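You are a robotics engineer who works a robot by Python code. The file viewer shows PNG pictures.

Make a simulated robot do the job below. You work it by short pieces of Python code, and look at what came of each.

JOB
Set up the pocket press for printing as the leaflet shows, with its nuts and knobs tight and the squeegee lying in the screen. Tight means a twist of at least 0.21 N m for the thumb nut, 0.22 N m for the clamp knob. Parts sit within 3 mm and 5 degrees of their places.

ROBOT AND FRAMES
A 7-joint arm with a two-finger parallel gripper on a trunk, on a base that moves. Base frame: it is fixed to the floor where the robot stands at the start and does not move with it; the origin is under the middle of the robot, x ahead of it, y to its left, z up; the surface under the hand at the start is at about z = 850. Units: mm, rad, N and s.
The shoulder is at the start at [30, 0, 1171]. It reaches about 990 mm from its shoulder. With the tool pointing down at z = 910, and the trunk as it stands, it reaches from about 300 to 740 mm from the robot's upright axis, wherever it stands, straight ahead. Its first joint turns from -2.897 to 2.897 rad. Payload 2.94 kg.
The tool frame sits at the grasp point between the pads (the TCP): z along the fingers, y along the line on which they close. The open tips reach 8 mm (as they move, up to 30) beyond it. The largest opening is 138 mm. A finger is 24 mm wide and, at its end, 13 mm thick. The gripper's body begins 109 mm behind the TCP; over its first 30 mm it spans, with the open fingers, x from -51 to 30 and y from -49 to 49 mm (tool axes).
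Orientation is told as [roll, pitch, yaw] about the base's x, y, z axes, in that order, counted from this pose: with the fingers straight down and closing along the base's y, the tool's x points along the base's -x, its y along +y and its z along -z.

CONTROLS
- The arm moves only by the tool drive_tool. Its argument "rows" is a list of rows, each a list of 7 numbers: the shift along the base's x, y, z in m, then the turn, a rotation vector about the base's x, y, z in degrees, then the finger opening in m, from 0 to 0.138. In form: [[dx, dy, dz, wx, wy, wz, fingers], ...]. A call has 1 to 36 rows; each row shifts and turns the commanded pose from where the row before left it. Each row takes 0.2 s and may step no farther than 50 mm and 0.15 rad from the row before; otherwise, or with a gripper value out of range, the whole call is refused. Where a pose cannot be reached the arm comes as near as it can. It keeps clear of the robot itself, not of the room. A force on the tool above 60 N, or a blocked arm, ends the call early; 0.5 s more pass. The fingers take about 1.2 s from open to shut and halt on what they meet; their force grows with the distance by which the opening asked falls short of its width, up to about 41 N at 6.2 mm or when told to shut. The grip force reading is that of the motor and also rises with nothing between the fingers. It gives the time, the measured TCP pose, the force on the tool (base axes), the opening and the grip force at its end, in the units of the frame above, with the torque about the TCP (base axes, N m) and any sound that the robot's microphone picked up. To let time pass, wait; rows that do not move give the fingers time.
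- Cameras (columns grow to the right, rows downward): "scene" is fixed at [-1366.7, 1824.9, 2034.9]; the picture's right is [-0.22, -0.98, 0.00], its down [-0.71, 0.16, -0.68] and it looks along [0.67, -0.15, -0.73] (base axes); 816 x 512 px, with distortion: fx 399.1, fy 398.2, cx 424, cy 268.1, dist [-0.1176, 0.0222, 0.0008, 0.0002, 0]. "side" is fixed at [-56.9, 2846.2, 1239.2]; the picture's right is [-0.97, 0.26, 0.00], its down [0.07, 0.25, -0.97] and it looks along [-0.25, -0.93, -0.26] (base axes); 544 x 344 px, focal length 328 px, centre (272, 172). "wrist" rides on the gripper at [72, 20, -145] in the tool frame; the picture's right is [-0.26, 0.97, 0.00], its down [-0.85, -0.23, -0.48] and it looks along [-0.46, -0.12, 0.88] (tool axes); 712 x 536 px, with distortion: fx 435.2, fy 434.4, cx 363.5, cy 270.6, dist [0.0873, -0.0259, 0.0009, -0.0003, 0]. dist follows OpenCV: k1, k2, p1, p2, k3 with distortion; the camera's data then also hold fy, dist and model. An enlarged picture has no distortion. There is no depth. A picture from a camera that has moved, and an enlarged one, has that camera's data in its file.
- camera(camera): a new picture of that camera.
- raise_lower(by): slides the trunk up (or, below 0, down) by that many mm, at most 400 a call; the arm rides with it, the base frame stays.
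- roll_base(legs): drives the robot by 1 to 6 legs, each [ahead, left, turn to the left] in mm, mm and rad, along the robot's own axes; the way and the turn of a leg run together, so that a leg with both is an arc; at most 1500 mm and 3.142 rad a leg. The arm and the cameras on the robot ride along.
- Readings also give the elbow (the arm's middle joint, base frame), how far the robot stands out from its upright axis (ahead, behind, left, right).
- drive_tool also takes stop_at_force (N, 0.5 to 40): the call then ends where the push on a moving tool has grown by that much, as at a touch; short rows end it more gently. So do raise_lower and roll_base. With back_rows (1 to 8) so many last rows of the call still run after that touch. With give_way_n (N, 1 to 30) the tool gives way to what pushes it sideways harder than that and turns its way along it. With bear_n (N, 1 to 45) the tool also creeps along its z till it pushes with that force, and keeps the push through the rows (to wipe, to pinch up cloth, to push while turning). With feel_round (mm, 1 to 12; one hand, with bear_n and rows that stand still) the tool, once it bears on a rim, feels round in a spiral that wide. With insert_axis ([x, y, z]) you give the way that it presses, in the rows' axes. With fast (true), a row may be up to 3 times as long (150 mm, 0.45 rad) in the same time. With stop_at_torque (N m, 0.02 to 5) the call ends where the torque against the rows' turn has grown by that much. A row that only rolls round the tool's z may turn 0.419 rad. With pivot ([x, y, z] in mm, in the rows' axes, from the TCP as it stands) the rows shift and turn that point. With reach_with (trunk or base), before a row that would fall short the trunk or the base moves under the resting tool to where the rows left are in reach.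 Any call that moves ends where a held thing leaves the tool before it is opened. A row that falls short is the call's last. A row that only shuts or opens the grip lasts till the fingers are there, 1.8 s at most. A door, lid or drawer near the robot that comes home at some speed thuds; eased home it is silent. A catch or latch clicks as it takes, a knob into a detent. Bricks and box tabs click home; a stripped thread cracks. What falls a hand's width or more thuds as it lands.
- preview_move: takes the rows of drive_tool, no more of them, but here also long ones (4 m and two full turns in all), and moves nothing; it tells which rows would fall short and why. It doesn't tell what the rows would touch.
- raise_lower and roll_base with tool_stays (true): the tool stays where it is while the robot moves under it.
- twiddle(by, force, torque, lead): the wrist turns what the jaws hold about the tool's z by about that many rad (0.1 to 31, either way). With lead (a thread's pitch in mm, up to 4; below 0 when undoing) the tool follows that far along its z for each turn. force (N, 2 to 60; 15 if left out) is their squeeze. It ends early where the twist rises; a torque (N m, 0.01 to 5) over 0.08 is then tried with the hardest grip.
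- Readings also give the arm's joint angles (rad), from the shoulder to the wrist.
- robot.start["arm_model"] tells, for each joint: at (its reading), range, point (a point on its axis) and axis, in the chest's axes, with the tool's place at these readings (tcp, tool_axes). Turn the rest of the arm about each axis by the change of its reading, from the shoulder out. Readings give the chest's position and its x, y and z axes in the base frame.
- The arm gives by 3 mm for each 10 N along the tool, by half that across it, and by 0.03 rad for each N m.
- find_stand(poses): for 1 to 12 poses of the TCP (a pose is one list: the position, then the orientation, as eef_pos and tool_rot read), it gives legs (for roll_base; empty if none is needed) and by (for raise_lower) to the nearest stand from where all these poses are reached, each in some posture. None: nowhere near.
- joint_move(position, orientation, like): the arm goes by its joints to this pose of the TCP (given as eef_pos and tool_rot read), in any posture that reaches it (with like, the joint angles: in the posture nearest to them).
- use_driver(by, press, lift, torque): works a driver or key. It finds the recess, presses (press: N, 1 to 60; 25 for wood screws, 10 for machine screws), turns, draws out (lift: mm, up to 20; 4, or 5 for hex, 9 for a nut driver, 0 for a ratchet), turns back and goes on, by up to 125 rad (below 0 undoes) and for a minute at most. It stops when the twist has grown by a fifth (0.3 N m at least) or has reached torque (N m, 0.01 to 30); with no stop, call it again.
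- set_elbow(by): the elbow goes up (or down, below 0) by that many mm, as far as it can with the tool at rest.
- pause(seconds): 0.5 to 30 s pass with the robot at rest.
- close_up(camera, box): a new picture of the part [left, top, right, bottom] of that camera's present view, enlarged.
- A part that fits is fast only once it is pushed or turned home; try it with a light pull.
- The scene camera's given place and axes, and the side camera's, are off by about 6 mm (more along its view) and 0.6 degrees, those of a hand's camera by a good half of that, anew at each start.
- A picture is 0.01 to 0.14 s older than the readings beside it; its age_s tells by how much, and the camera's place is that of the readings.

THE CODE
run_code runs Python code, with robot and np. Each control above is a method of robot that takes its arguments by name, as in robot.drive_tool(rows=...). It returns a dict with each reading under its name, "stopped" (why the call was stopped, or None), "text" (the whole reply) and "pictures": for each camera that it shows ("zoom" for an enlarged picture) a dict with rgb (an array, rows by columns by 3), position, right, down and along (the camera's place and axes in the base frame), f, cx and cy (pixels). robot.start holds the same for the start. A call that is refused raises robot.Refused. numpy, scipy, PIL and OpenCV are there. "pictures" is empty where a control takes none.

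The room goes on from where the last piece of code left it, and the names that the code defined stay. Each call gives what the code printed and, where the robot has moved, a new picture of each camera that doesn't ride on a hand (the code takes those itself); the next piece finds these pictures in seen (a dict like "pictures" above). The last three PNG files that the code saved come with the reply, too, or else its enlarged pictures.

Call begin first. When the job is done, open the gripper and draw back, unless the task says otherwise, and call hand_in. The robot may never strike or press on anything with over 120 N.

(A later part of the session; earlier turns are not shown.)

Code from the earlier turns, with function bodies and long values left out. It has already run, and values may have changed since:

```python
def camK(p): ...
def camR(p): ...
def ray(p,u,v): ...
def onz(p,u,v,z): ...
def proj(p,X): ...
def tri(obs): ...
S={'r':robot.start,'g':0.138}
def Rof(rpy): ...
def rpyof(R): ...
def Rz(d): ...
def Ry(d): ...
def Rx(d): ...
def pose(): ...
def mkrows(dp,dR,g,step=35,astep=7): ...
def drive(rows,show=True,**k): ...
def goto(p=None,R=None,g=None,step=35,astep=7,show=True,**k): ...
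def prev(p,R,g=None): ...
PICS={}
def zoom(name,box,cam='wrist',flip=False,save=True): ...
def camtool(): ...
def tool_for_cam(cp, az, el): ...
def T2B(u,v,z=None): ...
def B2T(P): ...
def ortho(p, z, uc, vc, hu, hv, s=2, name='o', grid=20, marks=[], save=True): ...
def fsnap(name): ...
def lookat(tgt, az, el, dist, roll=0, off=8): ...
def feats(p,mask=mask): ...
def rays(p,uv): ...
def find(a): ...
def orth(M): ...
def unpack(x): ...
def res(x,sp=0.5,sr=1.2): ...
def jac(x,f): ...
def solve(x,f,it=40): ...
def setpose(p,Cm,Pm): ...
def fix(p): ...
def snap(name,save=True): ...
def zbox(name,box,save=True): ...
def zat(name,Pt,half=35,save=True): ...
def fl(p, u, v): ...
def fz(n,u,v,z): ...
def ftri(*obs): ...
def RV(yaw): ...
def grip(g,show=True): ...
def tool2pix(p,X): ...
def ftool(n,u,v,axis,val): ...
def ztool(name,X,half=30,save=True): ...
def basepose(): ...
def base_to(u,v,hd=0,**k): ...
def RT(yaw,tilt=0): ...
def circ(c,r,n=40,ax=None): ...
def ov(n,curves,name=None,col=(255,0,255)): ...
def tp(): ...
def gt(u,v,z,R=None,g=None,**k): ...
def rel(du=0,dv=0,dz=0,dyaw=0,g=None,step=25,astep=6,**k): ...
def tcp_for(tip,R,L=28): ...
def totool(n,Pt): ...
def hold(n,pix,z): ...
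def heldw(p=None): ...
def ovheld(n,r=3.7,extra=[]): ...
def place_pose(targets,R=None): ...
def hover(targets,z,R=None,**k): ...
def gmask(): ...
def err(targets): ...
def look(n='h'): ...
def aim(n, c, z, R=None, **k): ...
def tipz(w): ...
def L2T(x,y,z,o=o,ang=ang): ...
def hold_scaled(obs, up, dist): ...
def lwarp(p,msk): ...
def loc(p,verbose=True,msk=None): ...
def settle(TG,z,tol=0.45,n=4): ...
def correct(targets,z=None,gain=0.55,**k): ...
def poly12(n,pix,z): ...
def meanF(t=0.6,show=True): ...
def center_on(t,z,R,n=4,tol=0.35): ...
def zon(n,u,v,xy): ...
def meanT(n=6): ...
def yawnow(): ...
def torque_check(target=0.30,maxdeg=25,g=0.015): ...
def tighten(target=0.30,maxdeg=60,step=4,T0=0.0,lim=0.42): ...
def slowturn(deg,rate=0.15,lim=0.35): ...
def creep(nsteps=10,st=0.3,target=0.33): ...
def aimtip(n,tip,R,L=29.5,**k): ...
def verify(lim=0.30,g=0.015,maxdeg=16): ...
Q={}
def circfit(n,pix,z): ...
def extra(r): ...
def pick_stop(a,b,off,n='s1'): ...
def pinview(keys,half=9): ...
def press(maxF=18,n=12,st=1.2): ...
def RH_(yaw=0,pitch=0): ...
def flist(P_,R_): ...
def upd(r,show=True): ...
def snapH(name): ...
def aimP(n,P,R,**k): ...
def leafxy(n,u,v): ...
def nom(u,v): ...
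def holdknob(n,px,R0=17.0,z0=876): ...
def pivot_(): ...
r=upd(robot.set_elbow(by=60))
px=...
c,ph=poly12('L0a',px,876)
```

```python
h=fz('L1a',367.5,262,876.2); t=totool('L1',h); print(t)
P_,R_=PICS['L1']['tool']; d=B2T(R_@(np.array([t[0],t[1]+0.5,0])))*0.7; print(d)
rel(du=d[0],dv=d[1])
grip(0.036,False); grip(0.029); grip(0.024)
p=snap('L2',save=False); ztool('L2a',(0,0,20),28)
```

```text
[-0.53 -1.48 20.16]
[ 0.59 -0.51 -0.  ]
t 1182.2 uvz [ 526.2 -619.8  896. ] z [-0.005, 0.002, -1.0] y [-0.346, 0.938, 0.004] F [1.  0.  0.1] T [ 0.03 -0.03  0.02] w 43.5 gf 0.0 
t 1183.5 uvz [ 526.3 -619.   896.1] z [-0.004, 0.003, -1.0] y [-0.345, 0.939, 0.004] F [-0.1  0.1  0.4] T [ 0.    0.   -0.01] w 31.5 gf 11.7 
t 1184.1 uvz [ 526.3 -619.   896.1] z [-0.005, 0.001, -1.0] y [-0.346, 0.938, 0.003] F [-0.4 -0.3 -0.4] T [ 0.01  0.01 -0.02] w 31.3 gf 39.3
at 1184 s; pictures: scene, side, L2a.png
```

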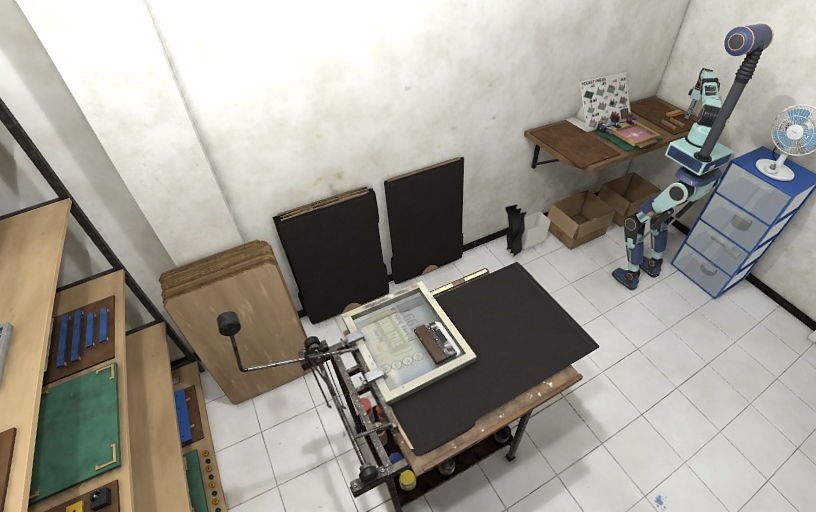

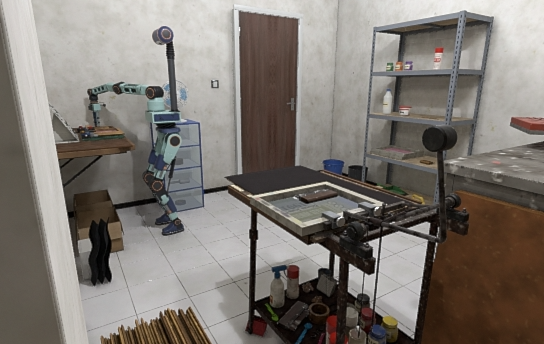

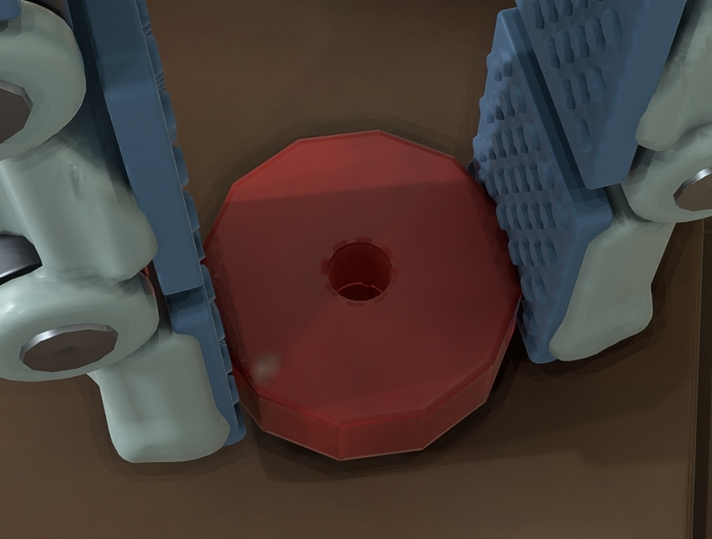

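```python
px=[(299,139),(380,130),(455,157),(520,293),(491,367),(425,414),(339,424),(260,392),(234,184)]
zz=holdknob('L2a',px)
hold('L2a',[(360,271)],(zz+876.2)/2)
rel(dz=15,step=5); meanF()
p=snap('L3',save=False); ztool('L3a',(0,0,20),28); ovheld('L3a',r=3.4)
rel(dz=95)
TG=[Q['csL']]
gt(550,-300,1010,RT(0))
gt(600,29,1010,RT(0))
hover(TG,970,RT(0))
look(); err(TG)
correct(TG,948,show=False)
settle(TG,944,tol=0.4,n=5)
ztool('hz',(0,0,28),28); ovheld('hz',r=3.4,extra=[Q['csL']])
```

```text
c [ 526.31 -619.  ] R 16.999999999986304 vertex phase -2.6800695424859957
z 875.0618357208152 tool [-0.35 -0.65 21.48]
held [[-0.08 -0.54 20.91]] up [ 0.  0. -1.] world [array([ 526.01, -618.99,  875.63])] 0.0
t 1185.1 uvz [ 527.2 -619.3  911. ] z [-0.005, 0.001, -1.0] y [-0.346, 0.938, 0.003] F [0.8 0.2 0.3] T [0.01 0.01 0.  ] w 31.3 gf 38.6 
meanF [ 0.27  0.2  -0.16] T [ 0.03 -0.01 -0.03] z 911.1
t 1187.0 uvz [ 526.1 -617.3  995. ] z [0.003, 0.006, -1.0] y [-0.348, 0.937, 0.005] F [ 0.7 -0.1  0.6] T [ 0.01  0.02 -0.01] w 31.3 gf 39.7 
   > out of reach, approached as far as the arm can: row 4 (row 4: the arm is stretched; short by 13.0 mm and 0.0 rad)
t 1189.8 uvz [ 547.9 -299.8 1009.4] z [-0.009, -0.0, -1.0] y [-0.003, 1.0, -0.0] F [0.5 0.1 0. ] T [ 0.01  0.02 -0.02] w 31.3 gf 39.1 
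t 1192.3 uvz [ 602.    27.5 1011.5] z [0.006, -0.003, -1.0] y [0.002, 1.0, -0.003] F [-0.7  0.3 -1. ] T [0.03 0.   0.  ] w 31.3 gf 39.2 
t 1193.0 uvz [613.   30.9 990. ] z [-0.001, 0.002, -1.0] y [0.002, 1.0, 0.002] F [-0.6 -0.7 -1.1] T [-0.02 -0.    0.01] w 31.3 gf 40.1 
loc n 98 d [-0.15  0.6  -0.04] [0.25 0.28 0.63] res 0.04
held at [[612.42, 30.8, 969.35]] err [ 1.18 -1.4 ] dyaw 0.00 tilt [-0.07  0.09]
loc n 91 d [ 0.34  1.09 -1.04] [ 0.9   0.45 -0.45] res 0.04
held at [[613.68, 30.09, 947.71]] err [-0.08 -0.7 ] dyaw 0.00 tilt [-0.12  0.1 ]
loc n 84 d [ 0.93  0.03 -0.79] [-0.76 -0.24  1.29] res 0.05
held at [[612.96, 29.24, 943.61]] err [0.64 0.15] dyaw 0.00 tilt [-0.16  0.05]
loc n 87 d [ 0.25  0.74 -0.59] [0.   0.05 0.64] res 0.04
held at [[613.38, 29.78, 944.1]] err [ 0.22 -0.38] dyaw 0.00 tilt [-0.16  0.09]
loc n 89 d [ 0.17  0.67 -0.24] [-0.62 -0.16  1.36] res 0.04
held at [[614.45, 29.22, 944.2]] err [-0.84  0.18] dyaw 0.00 tilt [-0.15  0.07]
loc n 86 d [ 0.05  0.8  -0.6 ] [-0.22 -0.01  0.88] res 0.04
held at [[613.45, 29.7, 944.03]] err [ 0.15 -0.3 ] dyaw 0.00 tilt [-0.13  0.08]
at 1196 s; pictures: scene, side, L3a.png, hz.png
```

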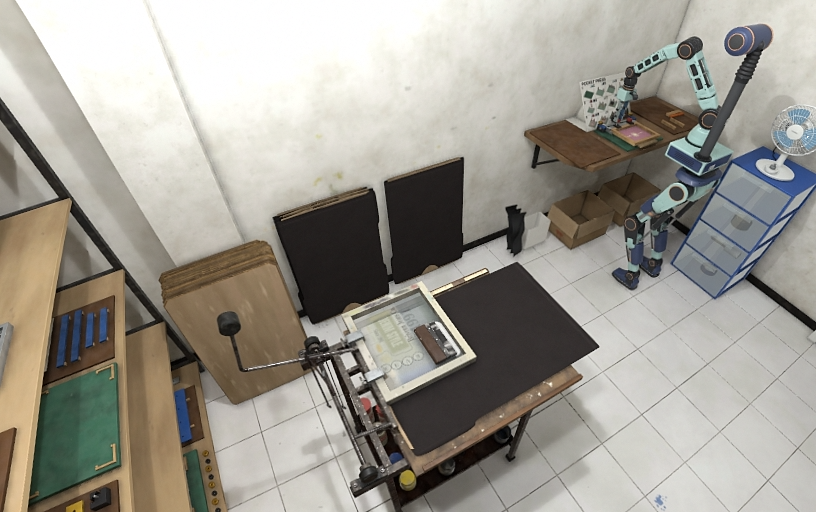

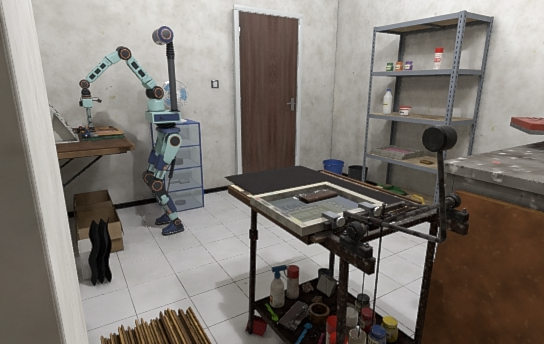

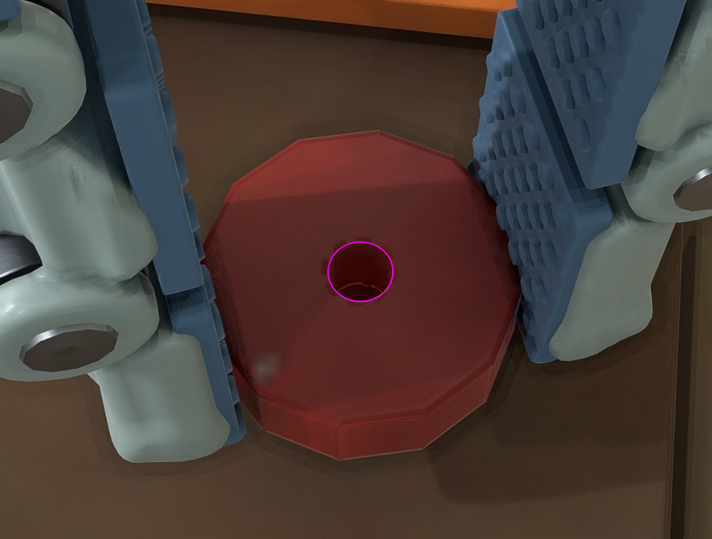

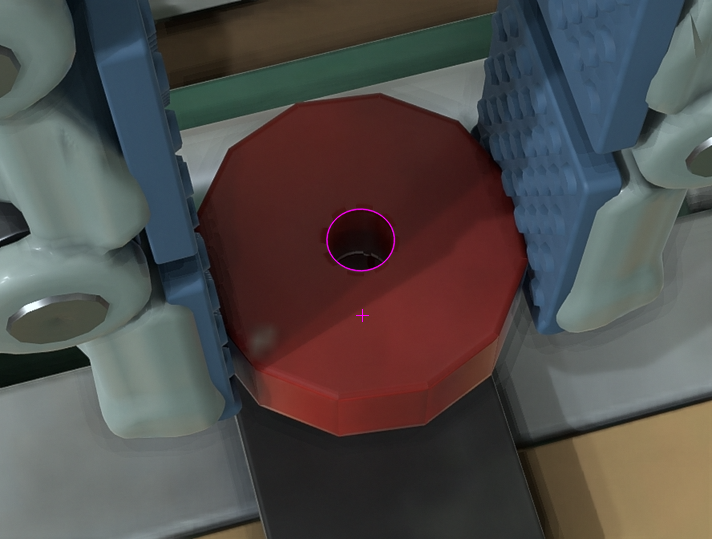

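```python
r=rel(du=0.1,dv=-0.15,dz=-20,step=1.2,stop_at_force=5)
meanF()
look(); err(TG)
ztool('hz',(0,0,24),28)
```

```text
t 1199.4 uvz [613.4  29.5 949.4] z [0.0, 0.001, -1.0] y [0.0, 1.0, 0.001] F [ 0.4 -0.5 -0.3] T [-0.1   0.03  0.  ] w 31.3 gf 39.1 STOP
   > stopped in row 16: the force on the tool changed by as much as was asked
meanF [0.47 0.24 0.36] T [-0.04 -0.03 -0.02] z 949.4
loc n 69 d [ 0.07  0.58 -0.3 ] [-0.31 -0.03 -0.2 ] res 0.04
held at [[613.51, 29.45, 929.21]] err [ 0.09 -0.05] dyaw 0.00 tilt [-0.16  0.2 ]
at 1200 s; pictures: scene, side, hz.png
```

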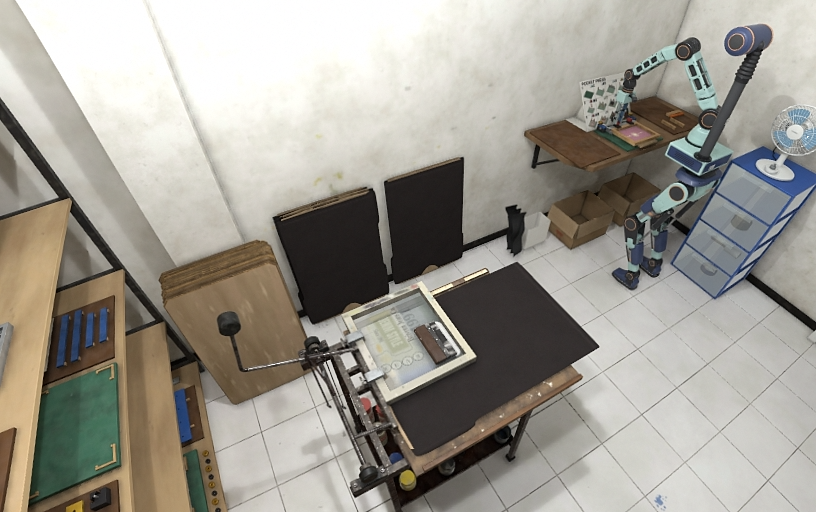

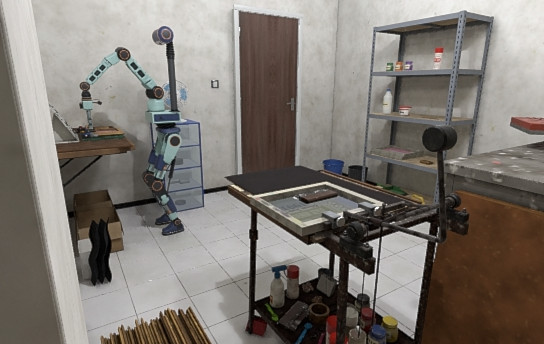

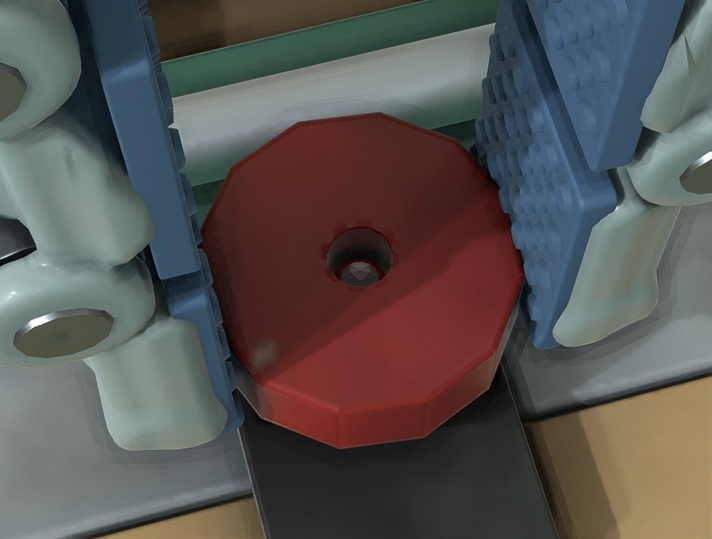

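```python
r=drive([[0,0,0,0,0,-12,S['g']]]*12,bear_n=3,stop_at_torque=0.12,pivot=pivot_())
meanF()
print(yawnow(),S['r']['joint angles'])
for i in range(5):
    rel(dz=0.6,step=0.6,show=False); f=meanF(0.5)
    if f[2]<-1.5: break
```

```text
t 1202.9 uvz [613.8  29.5 949. ] z [0.006, 0.004, -1.0] y [0.588, -0.809, 0.0] F [-1.9  0.8  2.6] T [0.04 0.06 0.01] w 31.3 gf 39.3 
meanF [-2.39  0.82  2.4 ] T [-0.05  0.09  0.02] z 949.0
-144.0122925346605 [-0.761, 0.771, -0.857, 1.81, 0.737, 0.909, 2.073]
meanF [-2.08  2.31  2.39] T [-0.03  0.03  0.  ] z 949.0
meanF [-2.41  1.51  0.06] T [-0.02  0.01 -0.01] z 949.0
meanF [-2.06  1.3   0.23] T [0.01 0.04 0.02] z 949.0
meanF [-1.31  2.72 -1.98] T [-0.    0.03 -0.06] z 949.0
at 1207 s; pictures: scene, side
```

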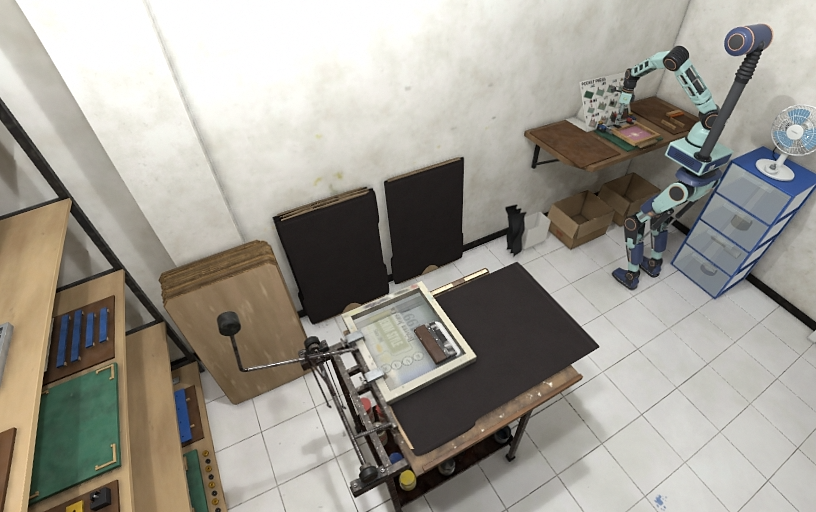

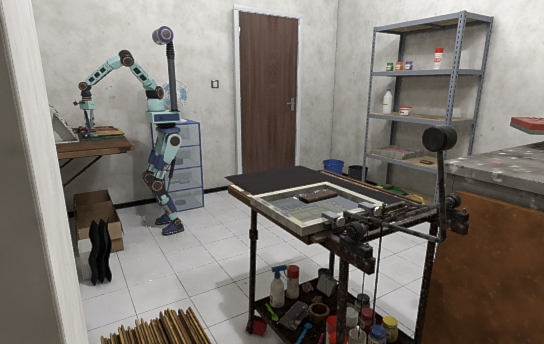

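```python
def yaw_to(target):
    # turn about z by joint-7-aware path back toward target yaw, in parts
    j7=S['r']['joint angles'][6]
    d=(target-yawnow())%360
    if j7<0 and d>180: d-=360
    if j7>0 and d>330: d-=360
    n=int(np.ceil(abs(d)/100))
    for i in range(n): rel(dyaw=d/n,astep=15,show=False)
    print('turned',d,S['r']['joint angles'])
rel(dz=-0.6,step=0.6,show=False)
grip(0.043)
yaw_to(0)
center_on(Q['csL'],949,RT(0),tol=0.45)
print(tp())
r=robot.twiddle(by=18,force=15,torque=0.34,lead=1.0); upd(r)
print(yawnow(),S['r']['joint angles'])
p=snap('L4',save=False); ztool('L4a',(0,0,24),36)
```

```text
t 1207.9 uvz [615.   28.7 950.6] z [0.006, -0.001, -1.0] y [0.59, -0.807, 0.004] F [ 0.5 -0.4 -0.1] T [-0.01 -0.01 -0.03] w 42.5 gf 0.2 
turned 143.84040519612125 [-0.342, 0.604, -0.276, 1.803, 0.225, 0.766, -0.054]
loc n 65 d [ 0.41  0.98 -0.51] [ 0.6   0.15 -1.15] res 0.05
held at [[614.44, 28.27, 930.18]] err [-0.84  1.13] dyaw 0.00 tilt [0.13 0.  ]
loc n 67 d [ 1.04  0.21 -0.3 ] [ 0.86  0.07 -0.71] res 0.05
held at [[614.05, 29.47, 929.32]] err [-0.45 -0.07] dyaw 0.00 tilt [ 0.09 -0.  ]
loc n 65 d [ 0.61 -0.38  0.28] [ 0.6  -0.04 -0.64] res 0.05
held at [[614.08, 29.48, 928.24]] err [-0.48 -0.08] dyaw 0.00 tilt [ 0.11 -0.01]
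loc n 67 d [-0.19  0.85 -0.7 ] [ 0.3   0.38 -0.7 ] res 0.04
held at [[613.27, 28.53, 929.51]] err [0.33 0.86] dyaw 0.00 tilt [ 0.08 -0.03]
[613.92  27.6  950.2 ]
t 1270.6 uvz [614.   29.8 945.3] z [0.014, 0.011, -1.0] y [0.745, -0.667, 0.003] F [0.1 0.3 0.3] T [-0.01 -0.01 -0.03] w 49.5 gf 0.3 
   > fingers rolled: 17.994 | strokes: 7
-131.86558727788704 [-0.574, 0.667, -0.585, 1.822, 0.513, 0.792, 2.023]
at 1271 s; pictures: scene, side, L4a.png
```

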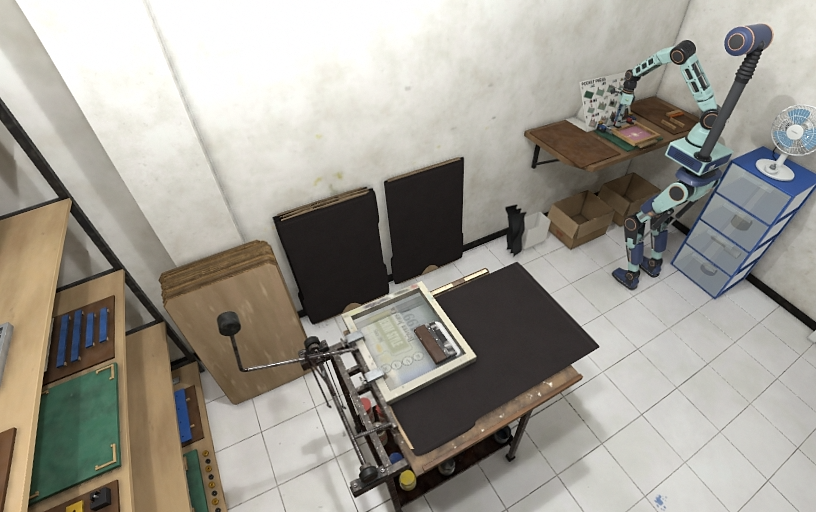

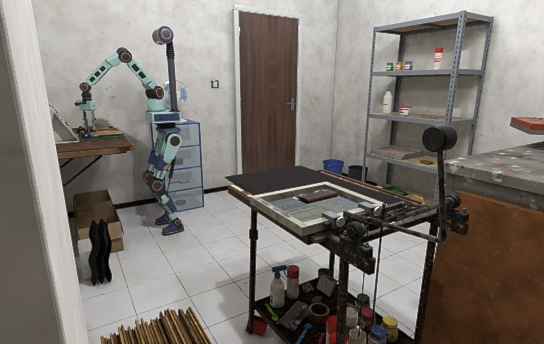

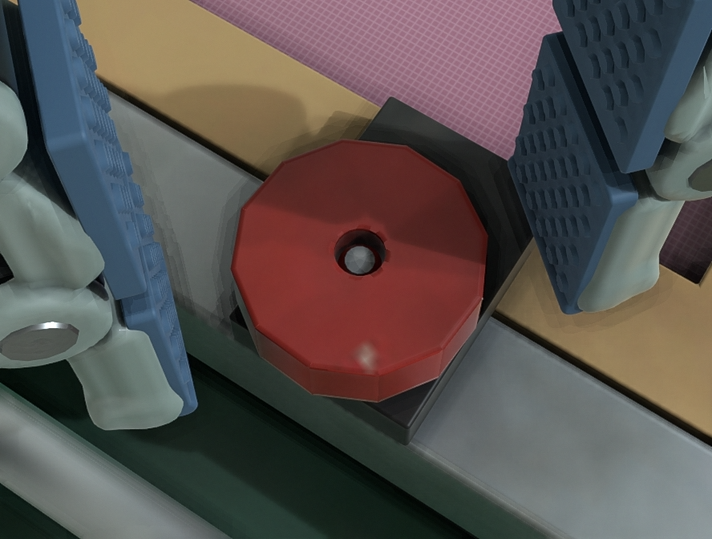

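```python
yaw_to(0)
center_on(Q['csL'],946,RT(0),n=4,tol=0.45)
r=robot.twiddle(by=14,force=15,torque=0.34,lead=1.0); upd(r)
print(yawnow(),S['r']['joint angles'])
yaw_to(0)
center_on(Q['csL'],944.5,RT(0),n=4,tol=0.45)
ztool('L5a',(0,0,28),36); _=ortho(PICS['L5a'],908.3,603,29.4,35,45,s=9,name='o',grid=10)
```

```text
turned 131.86558727788704 [-0.159, 0.602, -0.035, 1.792, 0.031, 0.764, 0.096]
loc n 61 d [ 0.74  0.21 -1.  ] [-0.55 -0.07  0.69] res 0.05
held at [[613.2, 30.12, 925.87]] err [ 0.4  -0.73] dyaw 0.00 tilt [1.   0.02]
loc n 64 d [ 0.35  0.2  -0.72] [ 0.86  0.35 -0.82] res 0.05
held at [[613.91, 29.44, 925.72]] err [-0.31 -0.05] dyaw 0.00 tilt [0.12 0.01]
t 1318.5 uvz [613.6  29.3 943.3] z [-0.006, -0.005, -1.0] y [0.227, 0.974, -0.006] F [0.7 0.8 0.6] T [-0.01 -0.01  0.03] w 47.3 gf 0.1 STOP
   > fingers rolled: 6.196 | strokes: 6 | stopped: the twist at the wrist rose to the torque asked for
-13.148732126780473 [-0.19, 0.6, -0.072, 1.803, 0.052, 0.747, 0.323]
turned 13.148732126780473 [-0.148, 0.599, -0.016, 1.805, 0.003, 0.745, 0.131]
loc n 63 d [0.12 0.92 0.75] [-0.01 -0.31  0.13] res 0.04
held at [[613.16, 29.88, 924.29]] err [ 0.44 -0.48] dyaw 0.00 tilt [0.28 0.43]
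loc n 62 d [0.12 0.9  0.78] [ 0.16 -0.24  0.11] res 0.04
held at [[613.18, 29.96, 924.32]] err [ 0.42 -0.56] dyaw 0.00 tilt [0.28 0.41]
loc n 62 d [ 0.25  0.62 -0.26] [-0.18 -0.13  0.16] res 0.04
held at [[613.93, 29.64, 924.38]] err [-0.33 -0.25] dyaw 0.00 tilt [ 0.15 -0.03]
at 1320 s; pictures: scene, side, L5a.png, o.png
```

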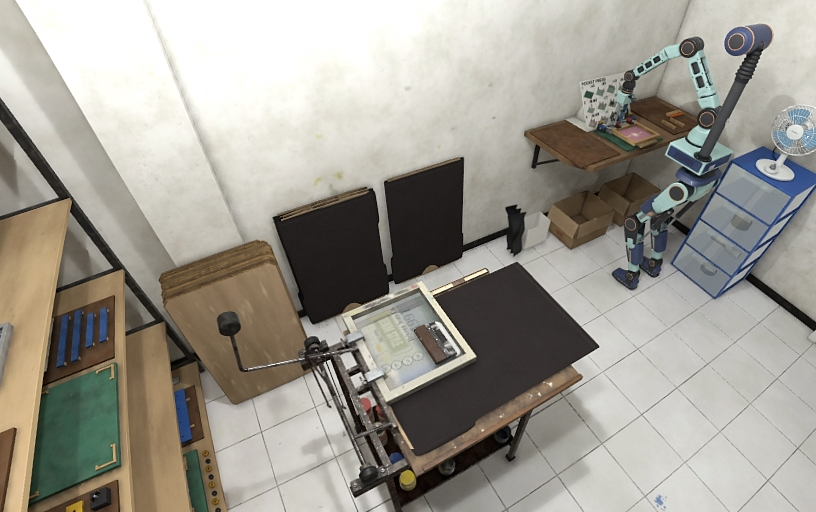

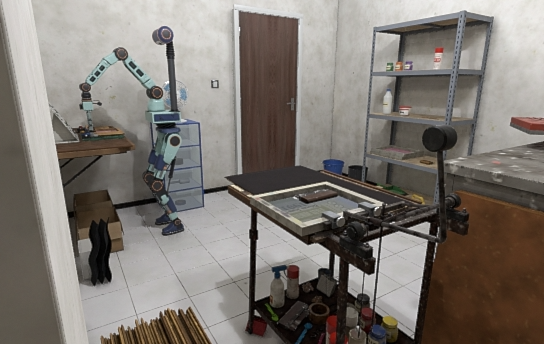

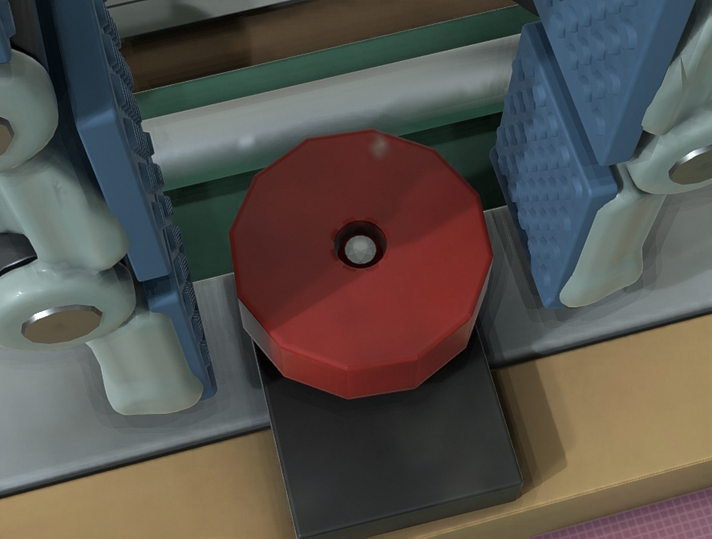

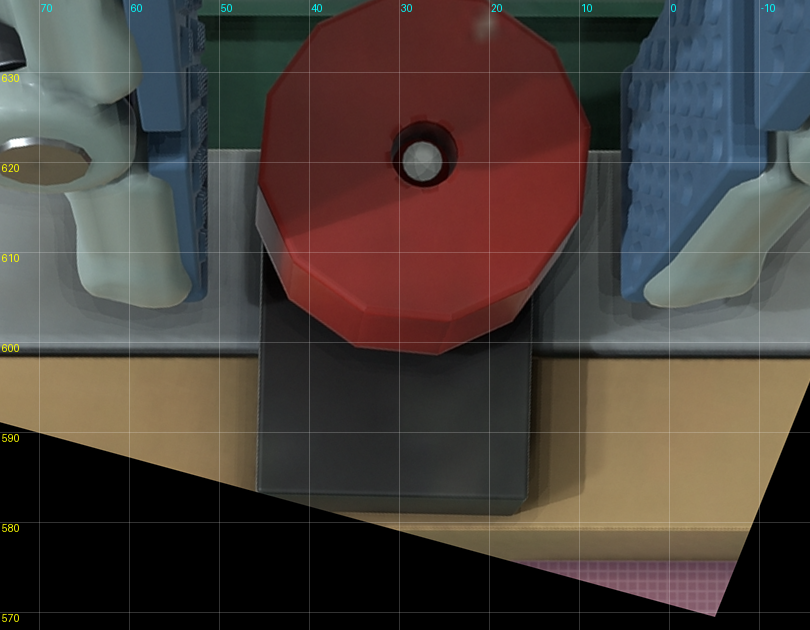

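```python
verify(lim=0.30,g=0.023)
grip(0.044)
look(); ztool('L6a',(0,0,28),36)
rel(dz=40,step=10)
gt(613.6,-90.8,985,RT(0))
gt(613.6,-90.8,960,RT(0),step=10)
center_on(Q['csR'],958,RT(0),n=2,tol=0.8)
center_on(Q['csR'],944.5,RT(0),n=4,tol=0.45)
verify(lim=0.30,g=0.023)
grip(0.044)
look(); ztool('L7a',(0,0,28),36)
rel(dz=60,step=12)
```

```text
t 1320.7 uvz [613.8  29.9 945.5] z [-0.003, -0.0, -1.0] y [-0.002, 1.0, 0.0] F [-0.5 -0.3  0.2] T [ 0.02  0.02 -0.04] w 33.6 gf 36.8 
grip T -0.009999999999999998
from T -0.02 turned -13.41 stopped in row 18: the torque grew by the amount asked; the commanded pose is now the measured one 31.7 []
from T -0.03 turned -0.74 stopped in row 4: the torque grew by the amount asked; the commanded pose is now the measured one 31.2 []
t 1331.6 uvz [613.9  29.8 945.3] z [-0.002, -0.0, -1.0] y [0.237, 0.971, -0.001] F [-0.4  0.3  0. ] T [0.02 0.02 0.01] w 43.4 gf 0.0 
loc n 57 d [ 0.34  0.   -0.05] [-0.19 -0.24  0.43] res 0.04
t 1332.8 uvz [613.8  29.8 985.1] z [-0.001, 0.001, -1.0] y [0.237, 0.971, 0.001] F [-0.2 -0.  -0.2] T [-0.02 -0.02  0.  ] w 43.5 gf 0.1 
t 1334.2 uvz [613.3 -90.4 985.5] z [0.002, -0.0, -1.0] y [0.004, 1.0, 0.0] F [-0.9  0.3  0.6] T [-0.02 -0.04  0.02] w 43.5 gf 0.1 
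t 1335.1 uvz [612.1 -90.9 959.9] z [0.0, -0.001, -1.0] y [-0.007, 1.0, -0.001] F [-0.5  0.2 -0.5] T [-0.01  0.01 -0.02] w 43.5 gf 0.0 
loc n 62 d [ 1.07 -0.11 -0.48] [-0.29 -0.38 -0.18] res 0.04
held at [[613.2, -91.71, 939.44]] err [0.43 0.56] dyaw 0.00 tilt [-0.01  0.06]
loc n 62 d [ 1.07 -0.11 -0.48] [-0.29 -0.38 -0.18] res 0.04
held at [[613.2, -91.71, 939.44]] err [0.43 0.56] dyaw 0.00 tilt [-0.01  0.06]
loc n 50 d [ 1.06 -0.09 -1.34] [ 0.13  0.05 -0.35] res 0.05
held at [[613.35, -90.96, 924.39]] err [ 0.28 -0.18] dyaw 0.00 tilt [-0.13  0.1 ]
t 1336.6 uvz [613.7 -90.8 945.4] z [0.002, 0.001, -1.0] y [-0.008, 1.0, 0.001] F [ 0.7 -0.   0.4] T [ 0.05 -0.    0.06] w 33.1 gf 39.5 
grip T 0.03333333333333333
from T 0.04 turned -0.46 stopped in row 3: the torque grew by the amount asked; the commanded pose is now the measured one 33.1 []
from T -0.07 turned -0.46 stopped in row 3: the torque grew by the amount asked; the commanded pose is now the measured one 33.1 []
t 1343.7 uvz [613.6 -90.8 945.4] z [0.003, 0.001, -1.0] y [0.004, 1.0, 0.001] F [-0.6  0.8  0.2] T [-0.02  0.01  0.01] w 44.6 gf 0.8 
loc n 49 d [ 0.21 -0.04 -0.57] [ 0.03  0.07 -0.15] res 0.06
t 1345.1 uvz [ 613.9  -91.4 1004.4] z [0.003, 0.001, -1.0] y [0.004, 1.0, 0.001] F [-0.1 -0.3  0.5] T [0.02 0.01 0.01] w 43.7 gf 0.0
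at 1345 s; pictures: scene, side, L6a.png, L7a.png
```

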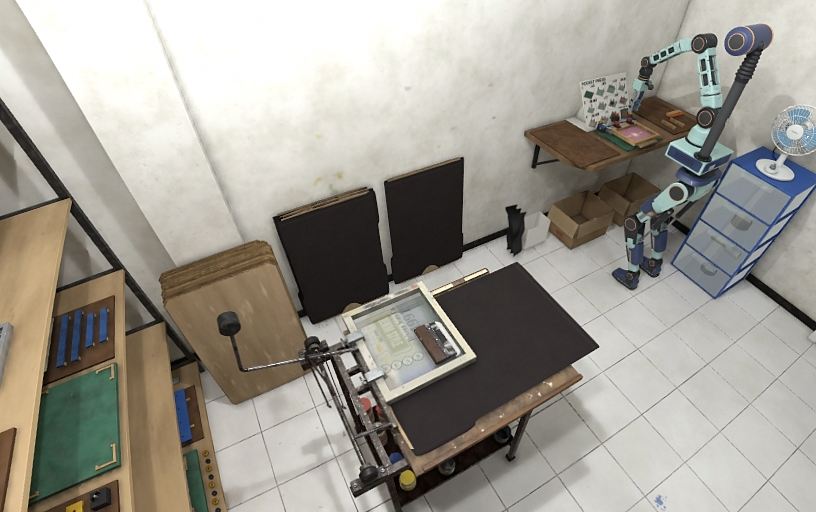

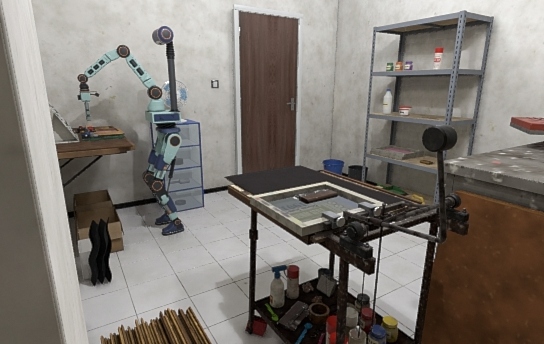

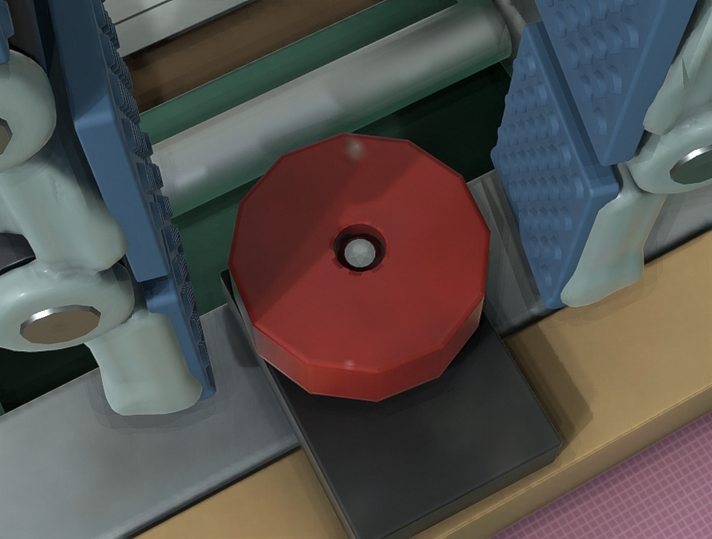

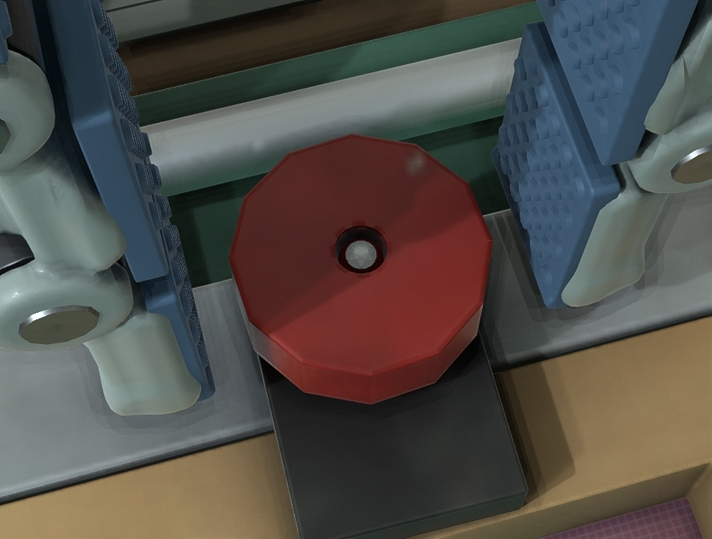

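```python
gt(570,-330,1020,RT(-45,4),g=0.08)
Rq=RT(-92.2,9)
prev(tcp_for((602,-581,930),Rq,28),Rq)
goto(tcp_for((602,-570,960),Rq,28),Rq,g=0.10)
p=snap('Q0'); zat('Q0a',(603,-581,872),75)
print(S['r']['joint angles'])
```

```text
t 1347.2 uvz [ 569.3 -328.4 1019.7] z [0.047, -0.047, -0.998] y [0.708, 0.706, 0.0] F [-0.6 -0.  -0.4] T [-0.05  0.04 -0.04] w 80.0 gf 0.1 
every row is in reach
t 1349.0 uvz [ 602.2 -565.   987.5] z [-0.008, -0.151, -0.988] y [0.999, -0.045, -0.001] F [-0.8 -0.2 -0.5] T [-0.01 -0.01  0.02] w 100.0 gf 0.0 
[0.642, 1.131, -0.457, 0.716, 0.319, 1.239, 0.696]
at 1349 s; pictures: scene, side, Q0.png, Q0a.png
```

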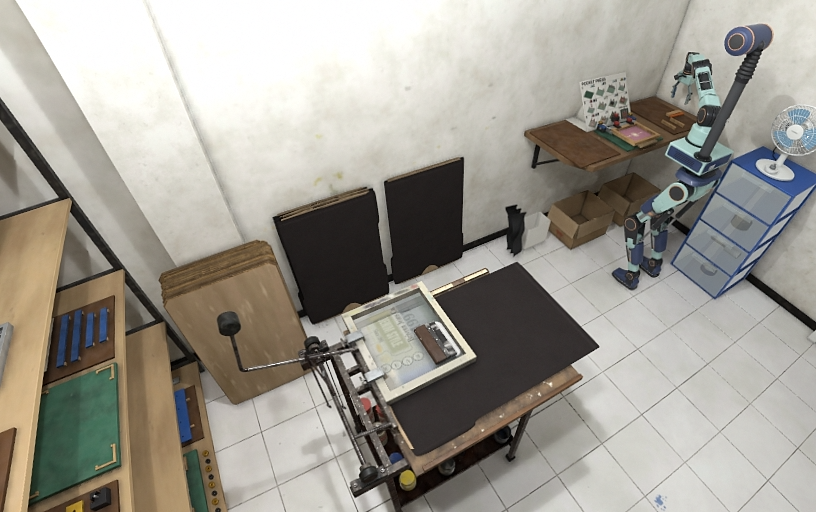

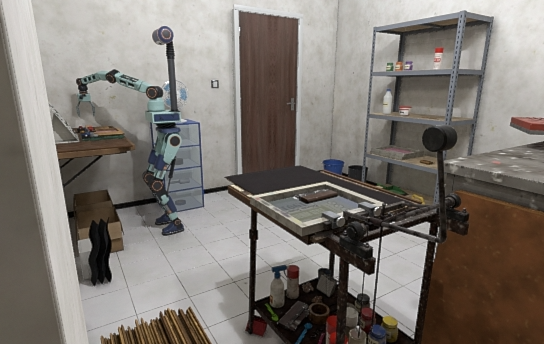

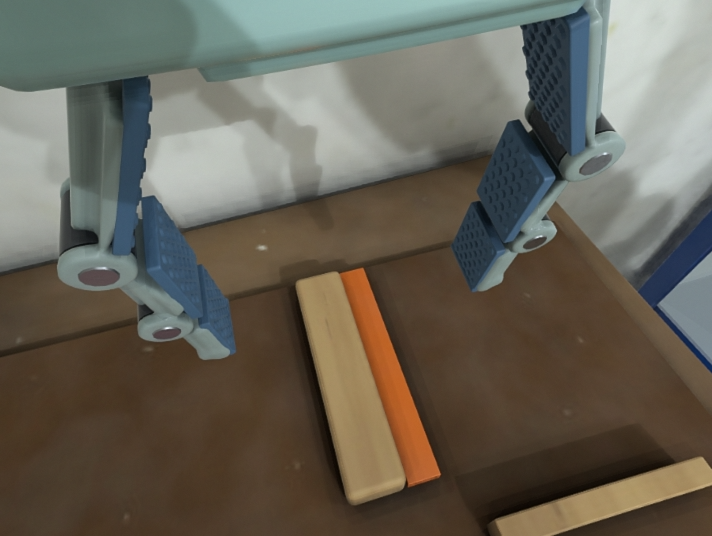

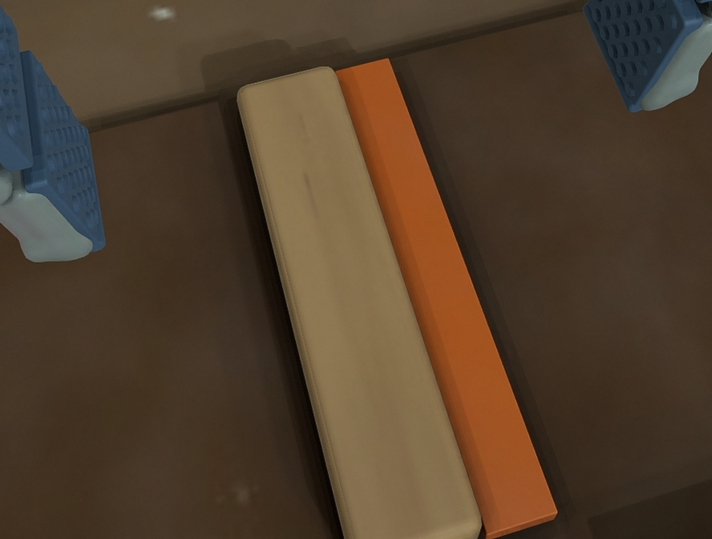

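```python
for z in (868,870,872,874):
    a=fz('Q0a',388,58,z); b=fz('Q0a',557,513,z); print(z,a,b,np.linalg.norm(a-b),zon('Q0a',555,519,b)[2])
print(ftri(('Q0a',388,58),('C0k',671,53)))
ov('C0k',[fz('Q0a',388,58,z) for z in (868,870,872,874)],name='x1')
_=ortho(PICS['Q0'],876,603,-581,45,90,s=5,name='o',grid=10)
```

```text
868 [ 569.74 -650.71  868.  ] [ 575.38 -508.23  868.  ] 142.5880470349313 862.1849633811582
870 [ 570.19 -649.29  870.  ] [ 575.79 -507.93  870.  ] 141.4728970269758 864.2304415139092
872 [ 570.65 -647.88  872.  ] [ 576.2  -507.63  872.  ] 140.3577470190204 866.2759196466603
874 [ 571.1  -646.46  874.  ] [ 576.61 -507.33  874.  ] 139.24259701106504 868.3213977794112
(array([ 570.82, -648.48,  872.14]), array([1.9, 3.7]))
at 1349 s; pictures: x1.png, o.png
```

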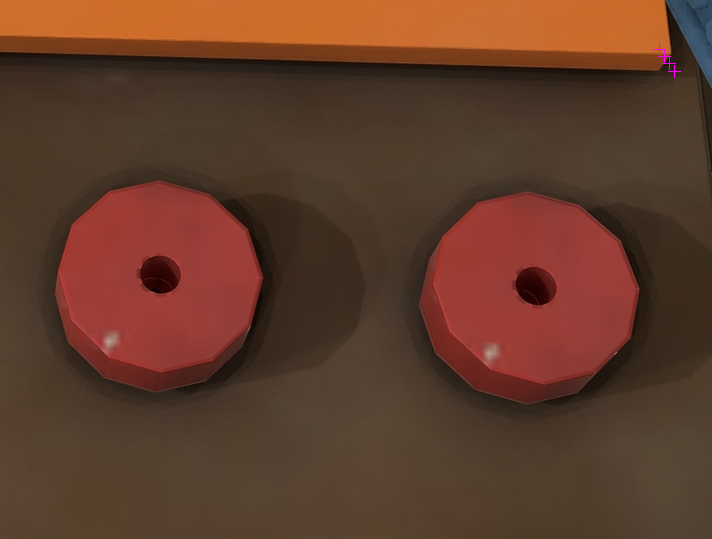

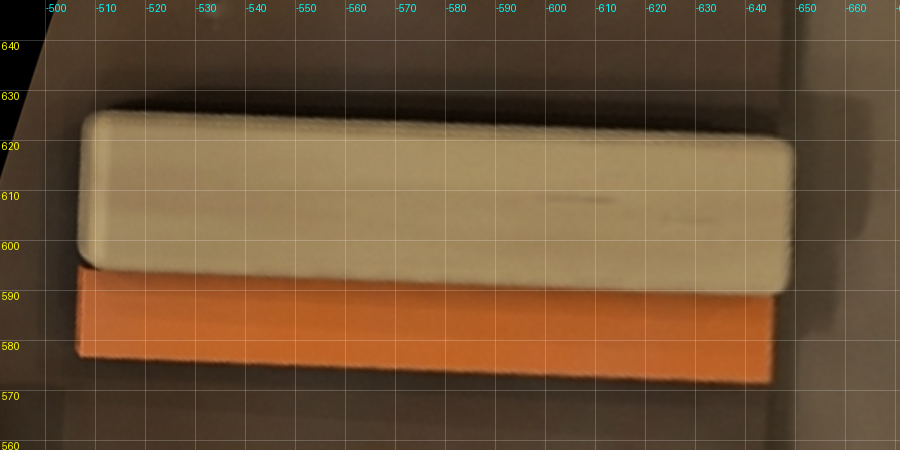

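```python
Rq=RT(-92.27,8)
cq=np.array([598.5,-578.5])
goto(tcp_for((cq[0]+0.5,cq[1],890),Rq,29.5),Rq,g=0.066,step=15)
p=snap('Q1'); zat('Q1a',(598,-578,872),80)
P_,R_=PICS['Q1']['tool']; print(B2T(P_+R_@np.array([0,-0.5,29.2])))
_=ortho(PICS['Q1'],872.5,600,-578,45,90,s=5,name='o',grid=10,marks=[(570.75,-647.5),(576.3,-507.55)])
```

```text
t 1350.4 uvz [ 598.3 -574.2  920.1] z [-0.0, -0.146, -0.989] y [0.999, -0.035, 0.005] F [ 0.3 -0.2 -0.1] T [ 0.02 -0.03  0.  ] w 65.9 gf 0.2 
[ 597.92 -579.01  890.88]
at 1350 s; pictures: scene, side, Q1.png, Q1a.png, o.png
```

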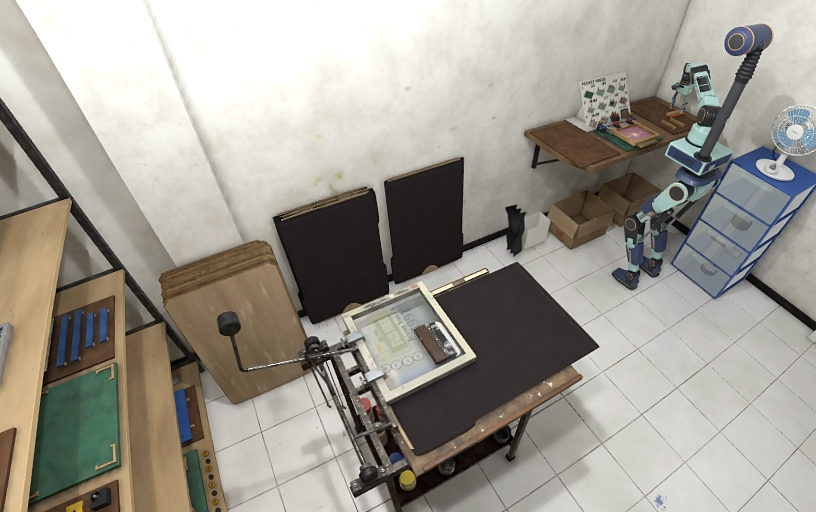

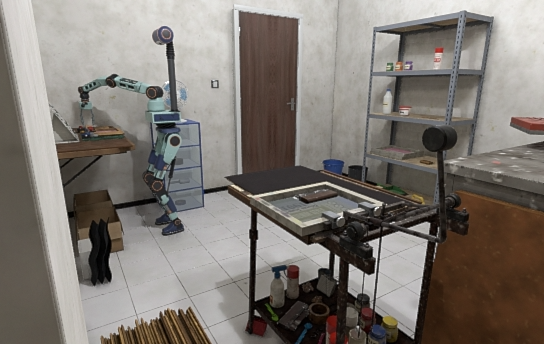

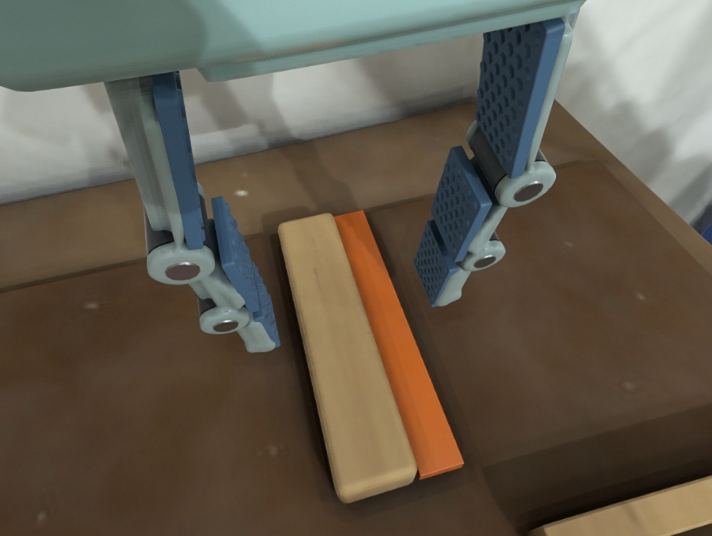

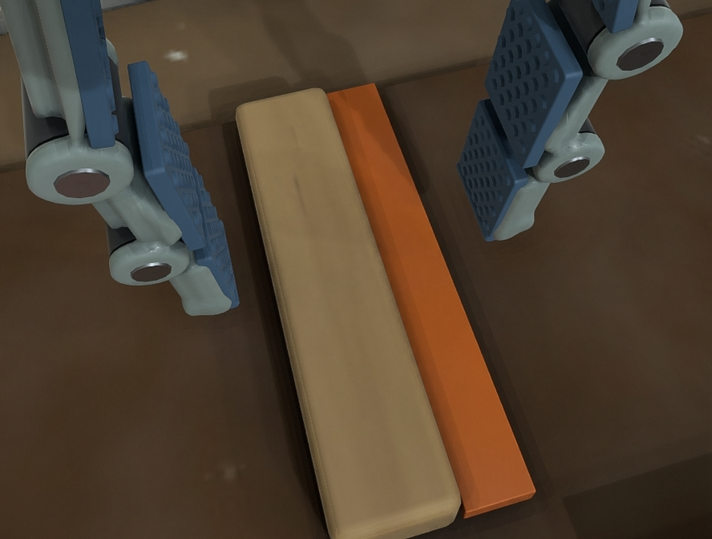

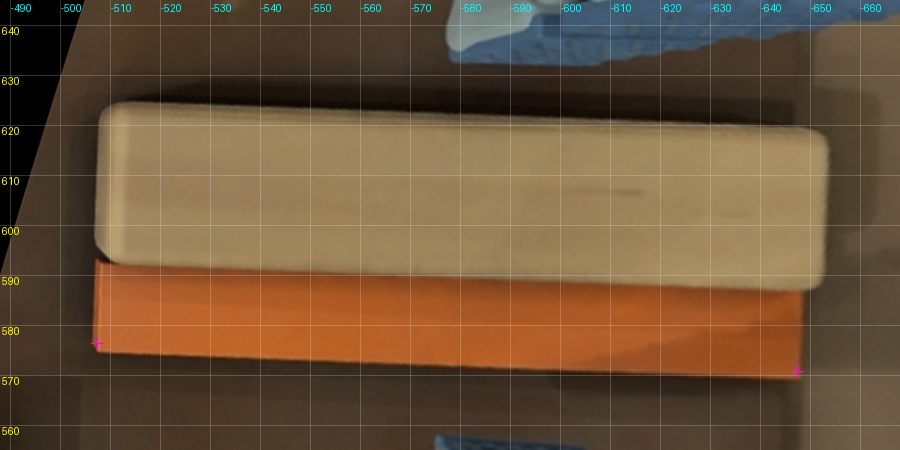

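```python
a=fz('Q1a',374,83,872.5); b=fz('Q1a',535,491,872.5); print(a,b,np.linalg.norm(a-b))
m=(a+b)/2+25*np.array([0.999,-0.04,0]); P_,R_=PICS['Q1']['tool']; cur=B2T(P_+R_@np.array([0,-0.5,29.2])); d=np.array([m[0],m[1],864.0])-cur; print(d)
rel(*d,step=3,stop_at_force=4)
grip(0.055,False); grip(0.045)
meanF()
p=snap('Q2'); P_,R_=PICS['Q2']['tool']; print(B2T(P_+R_@np.array([0,-0.5,29.5])))
zat('Q2a',a,15); zat('Q2b',b,15)
```

```text
[ 569.31 -647.74  872.5 ] [ 574.9  -507.55  872.5 ] 140.30249486906106
[ -0.84   0.36 -26.88]
t 1352.5 uvz [ 597.3 -576.3  891.4] z [-0.0, -0.146, -0.989] y [0.999, -0.035, 0.005] F [-0.5 -0.1  0.1] T [0. 0. 0.] w 65.9 gf 0.0 
t 1353.7 uvz [ 597.2 -576.2  891.4] z [-0.0, -0.146, -0.989] y [0.999, -0.035, 0.005] F [-0.7 -1.4  0.9] T [-0.01  0.02  0.01] w 50.2 gf 26.6 
meanF [-0.14  0.23  0.22] T [ 0.01  0.01 -0.01] z 891.4
[ 596.87 -580.24  863.4 ]
at 1354 s; pictures: scene, side, Q2.png, Q2a.png, Q2b.png
```

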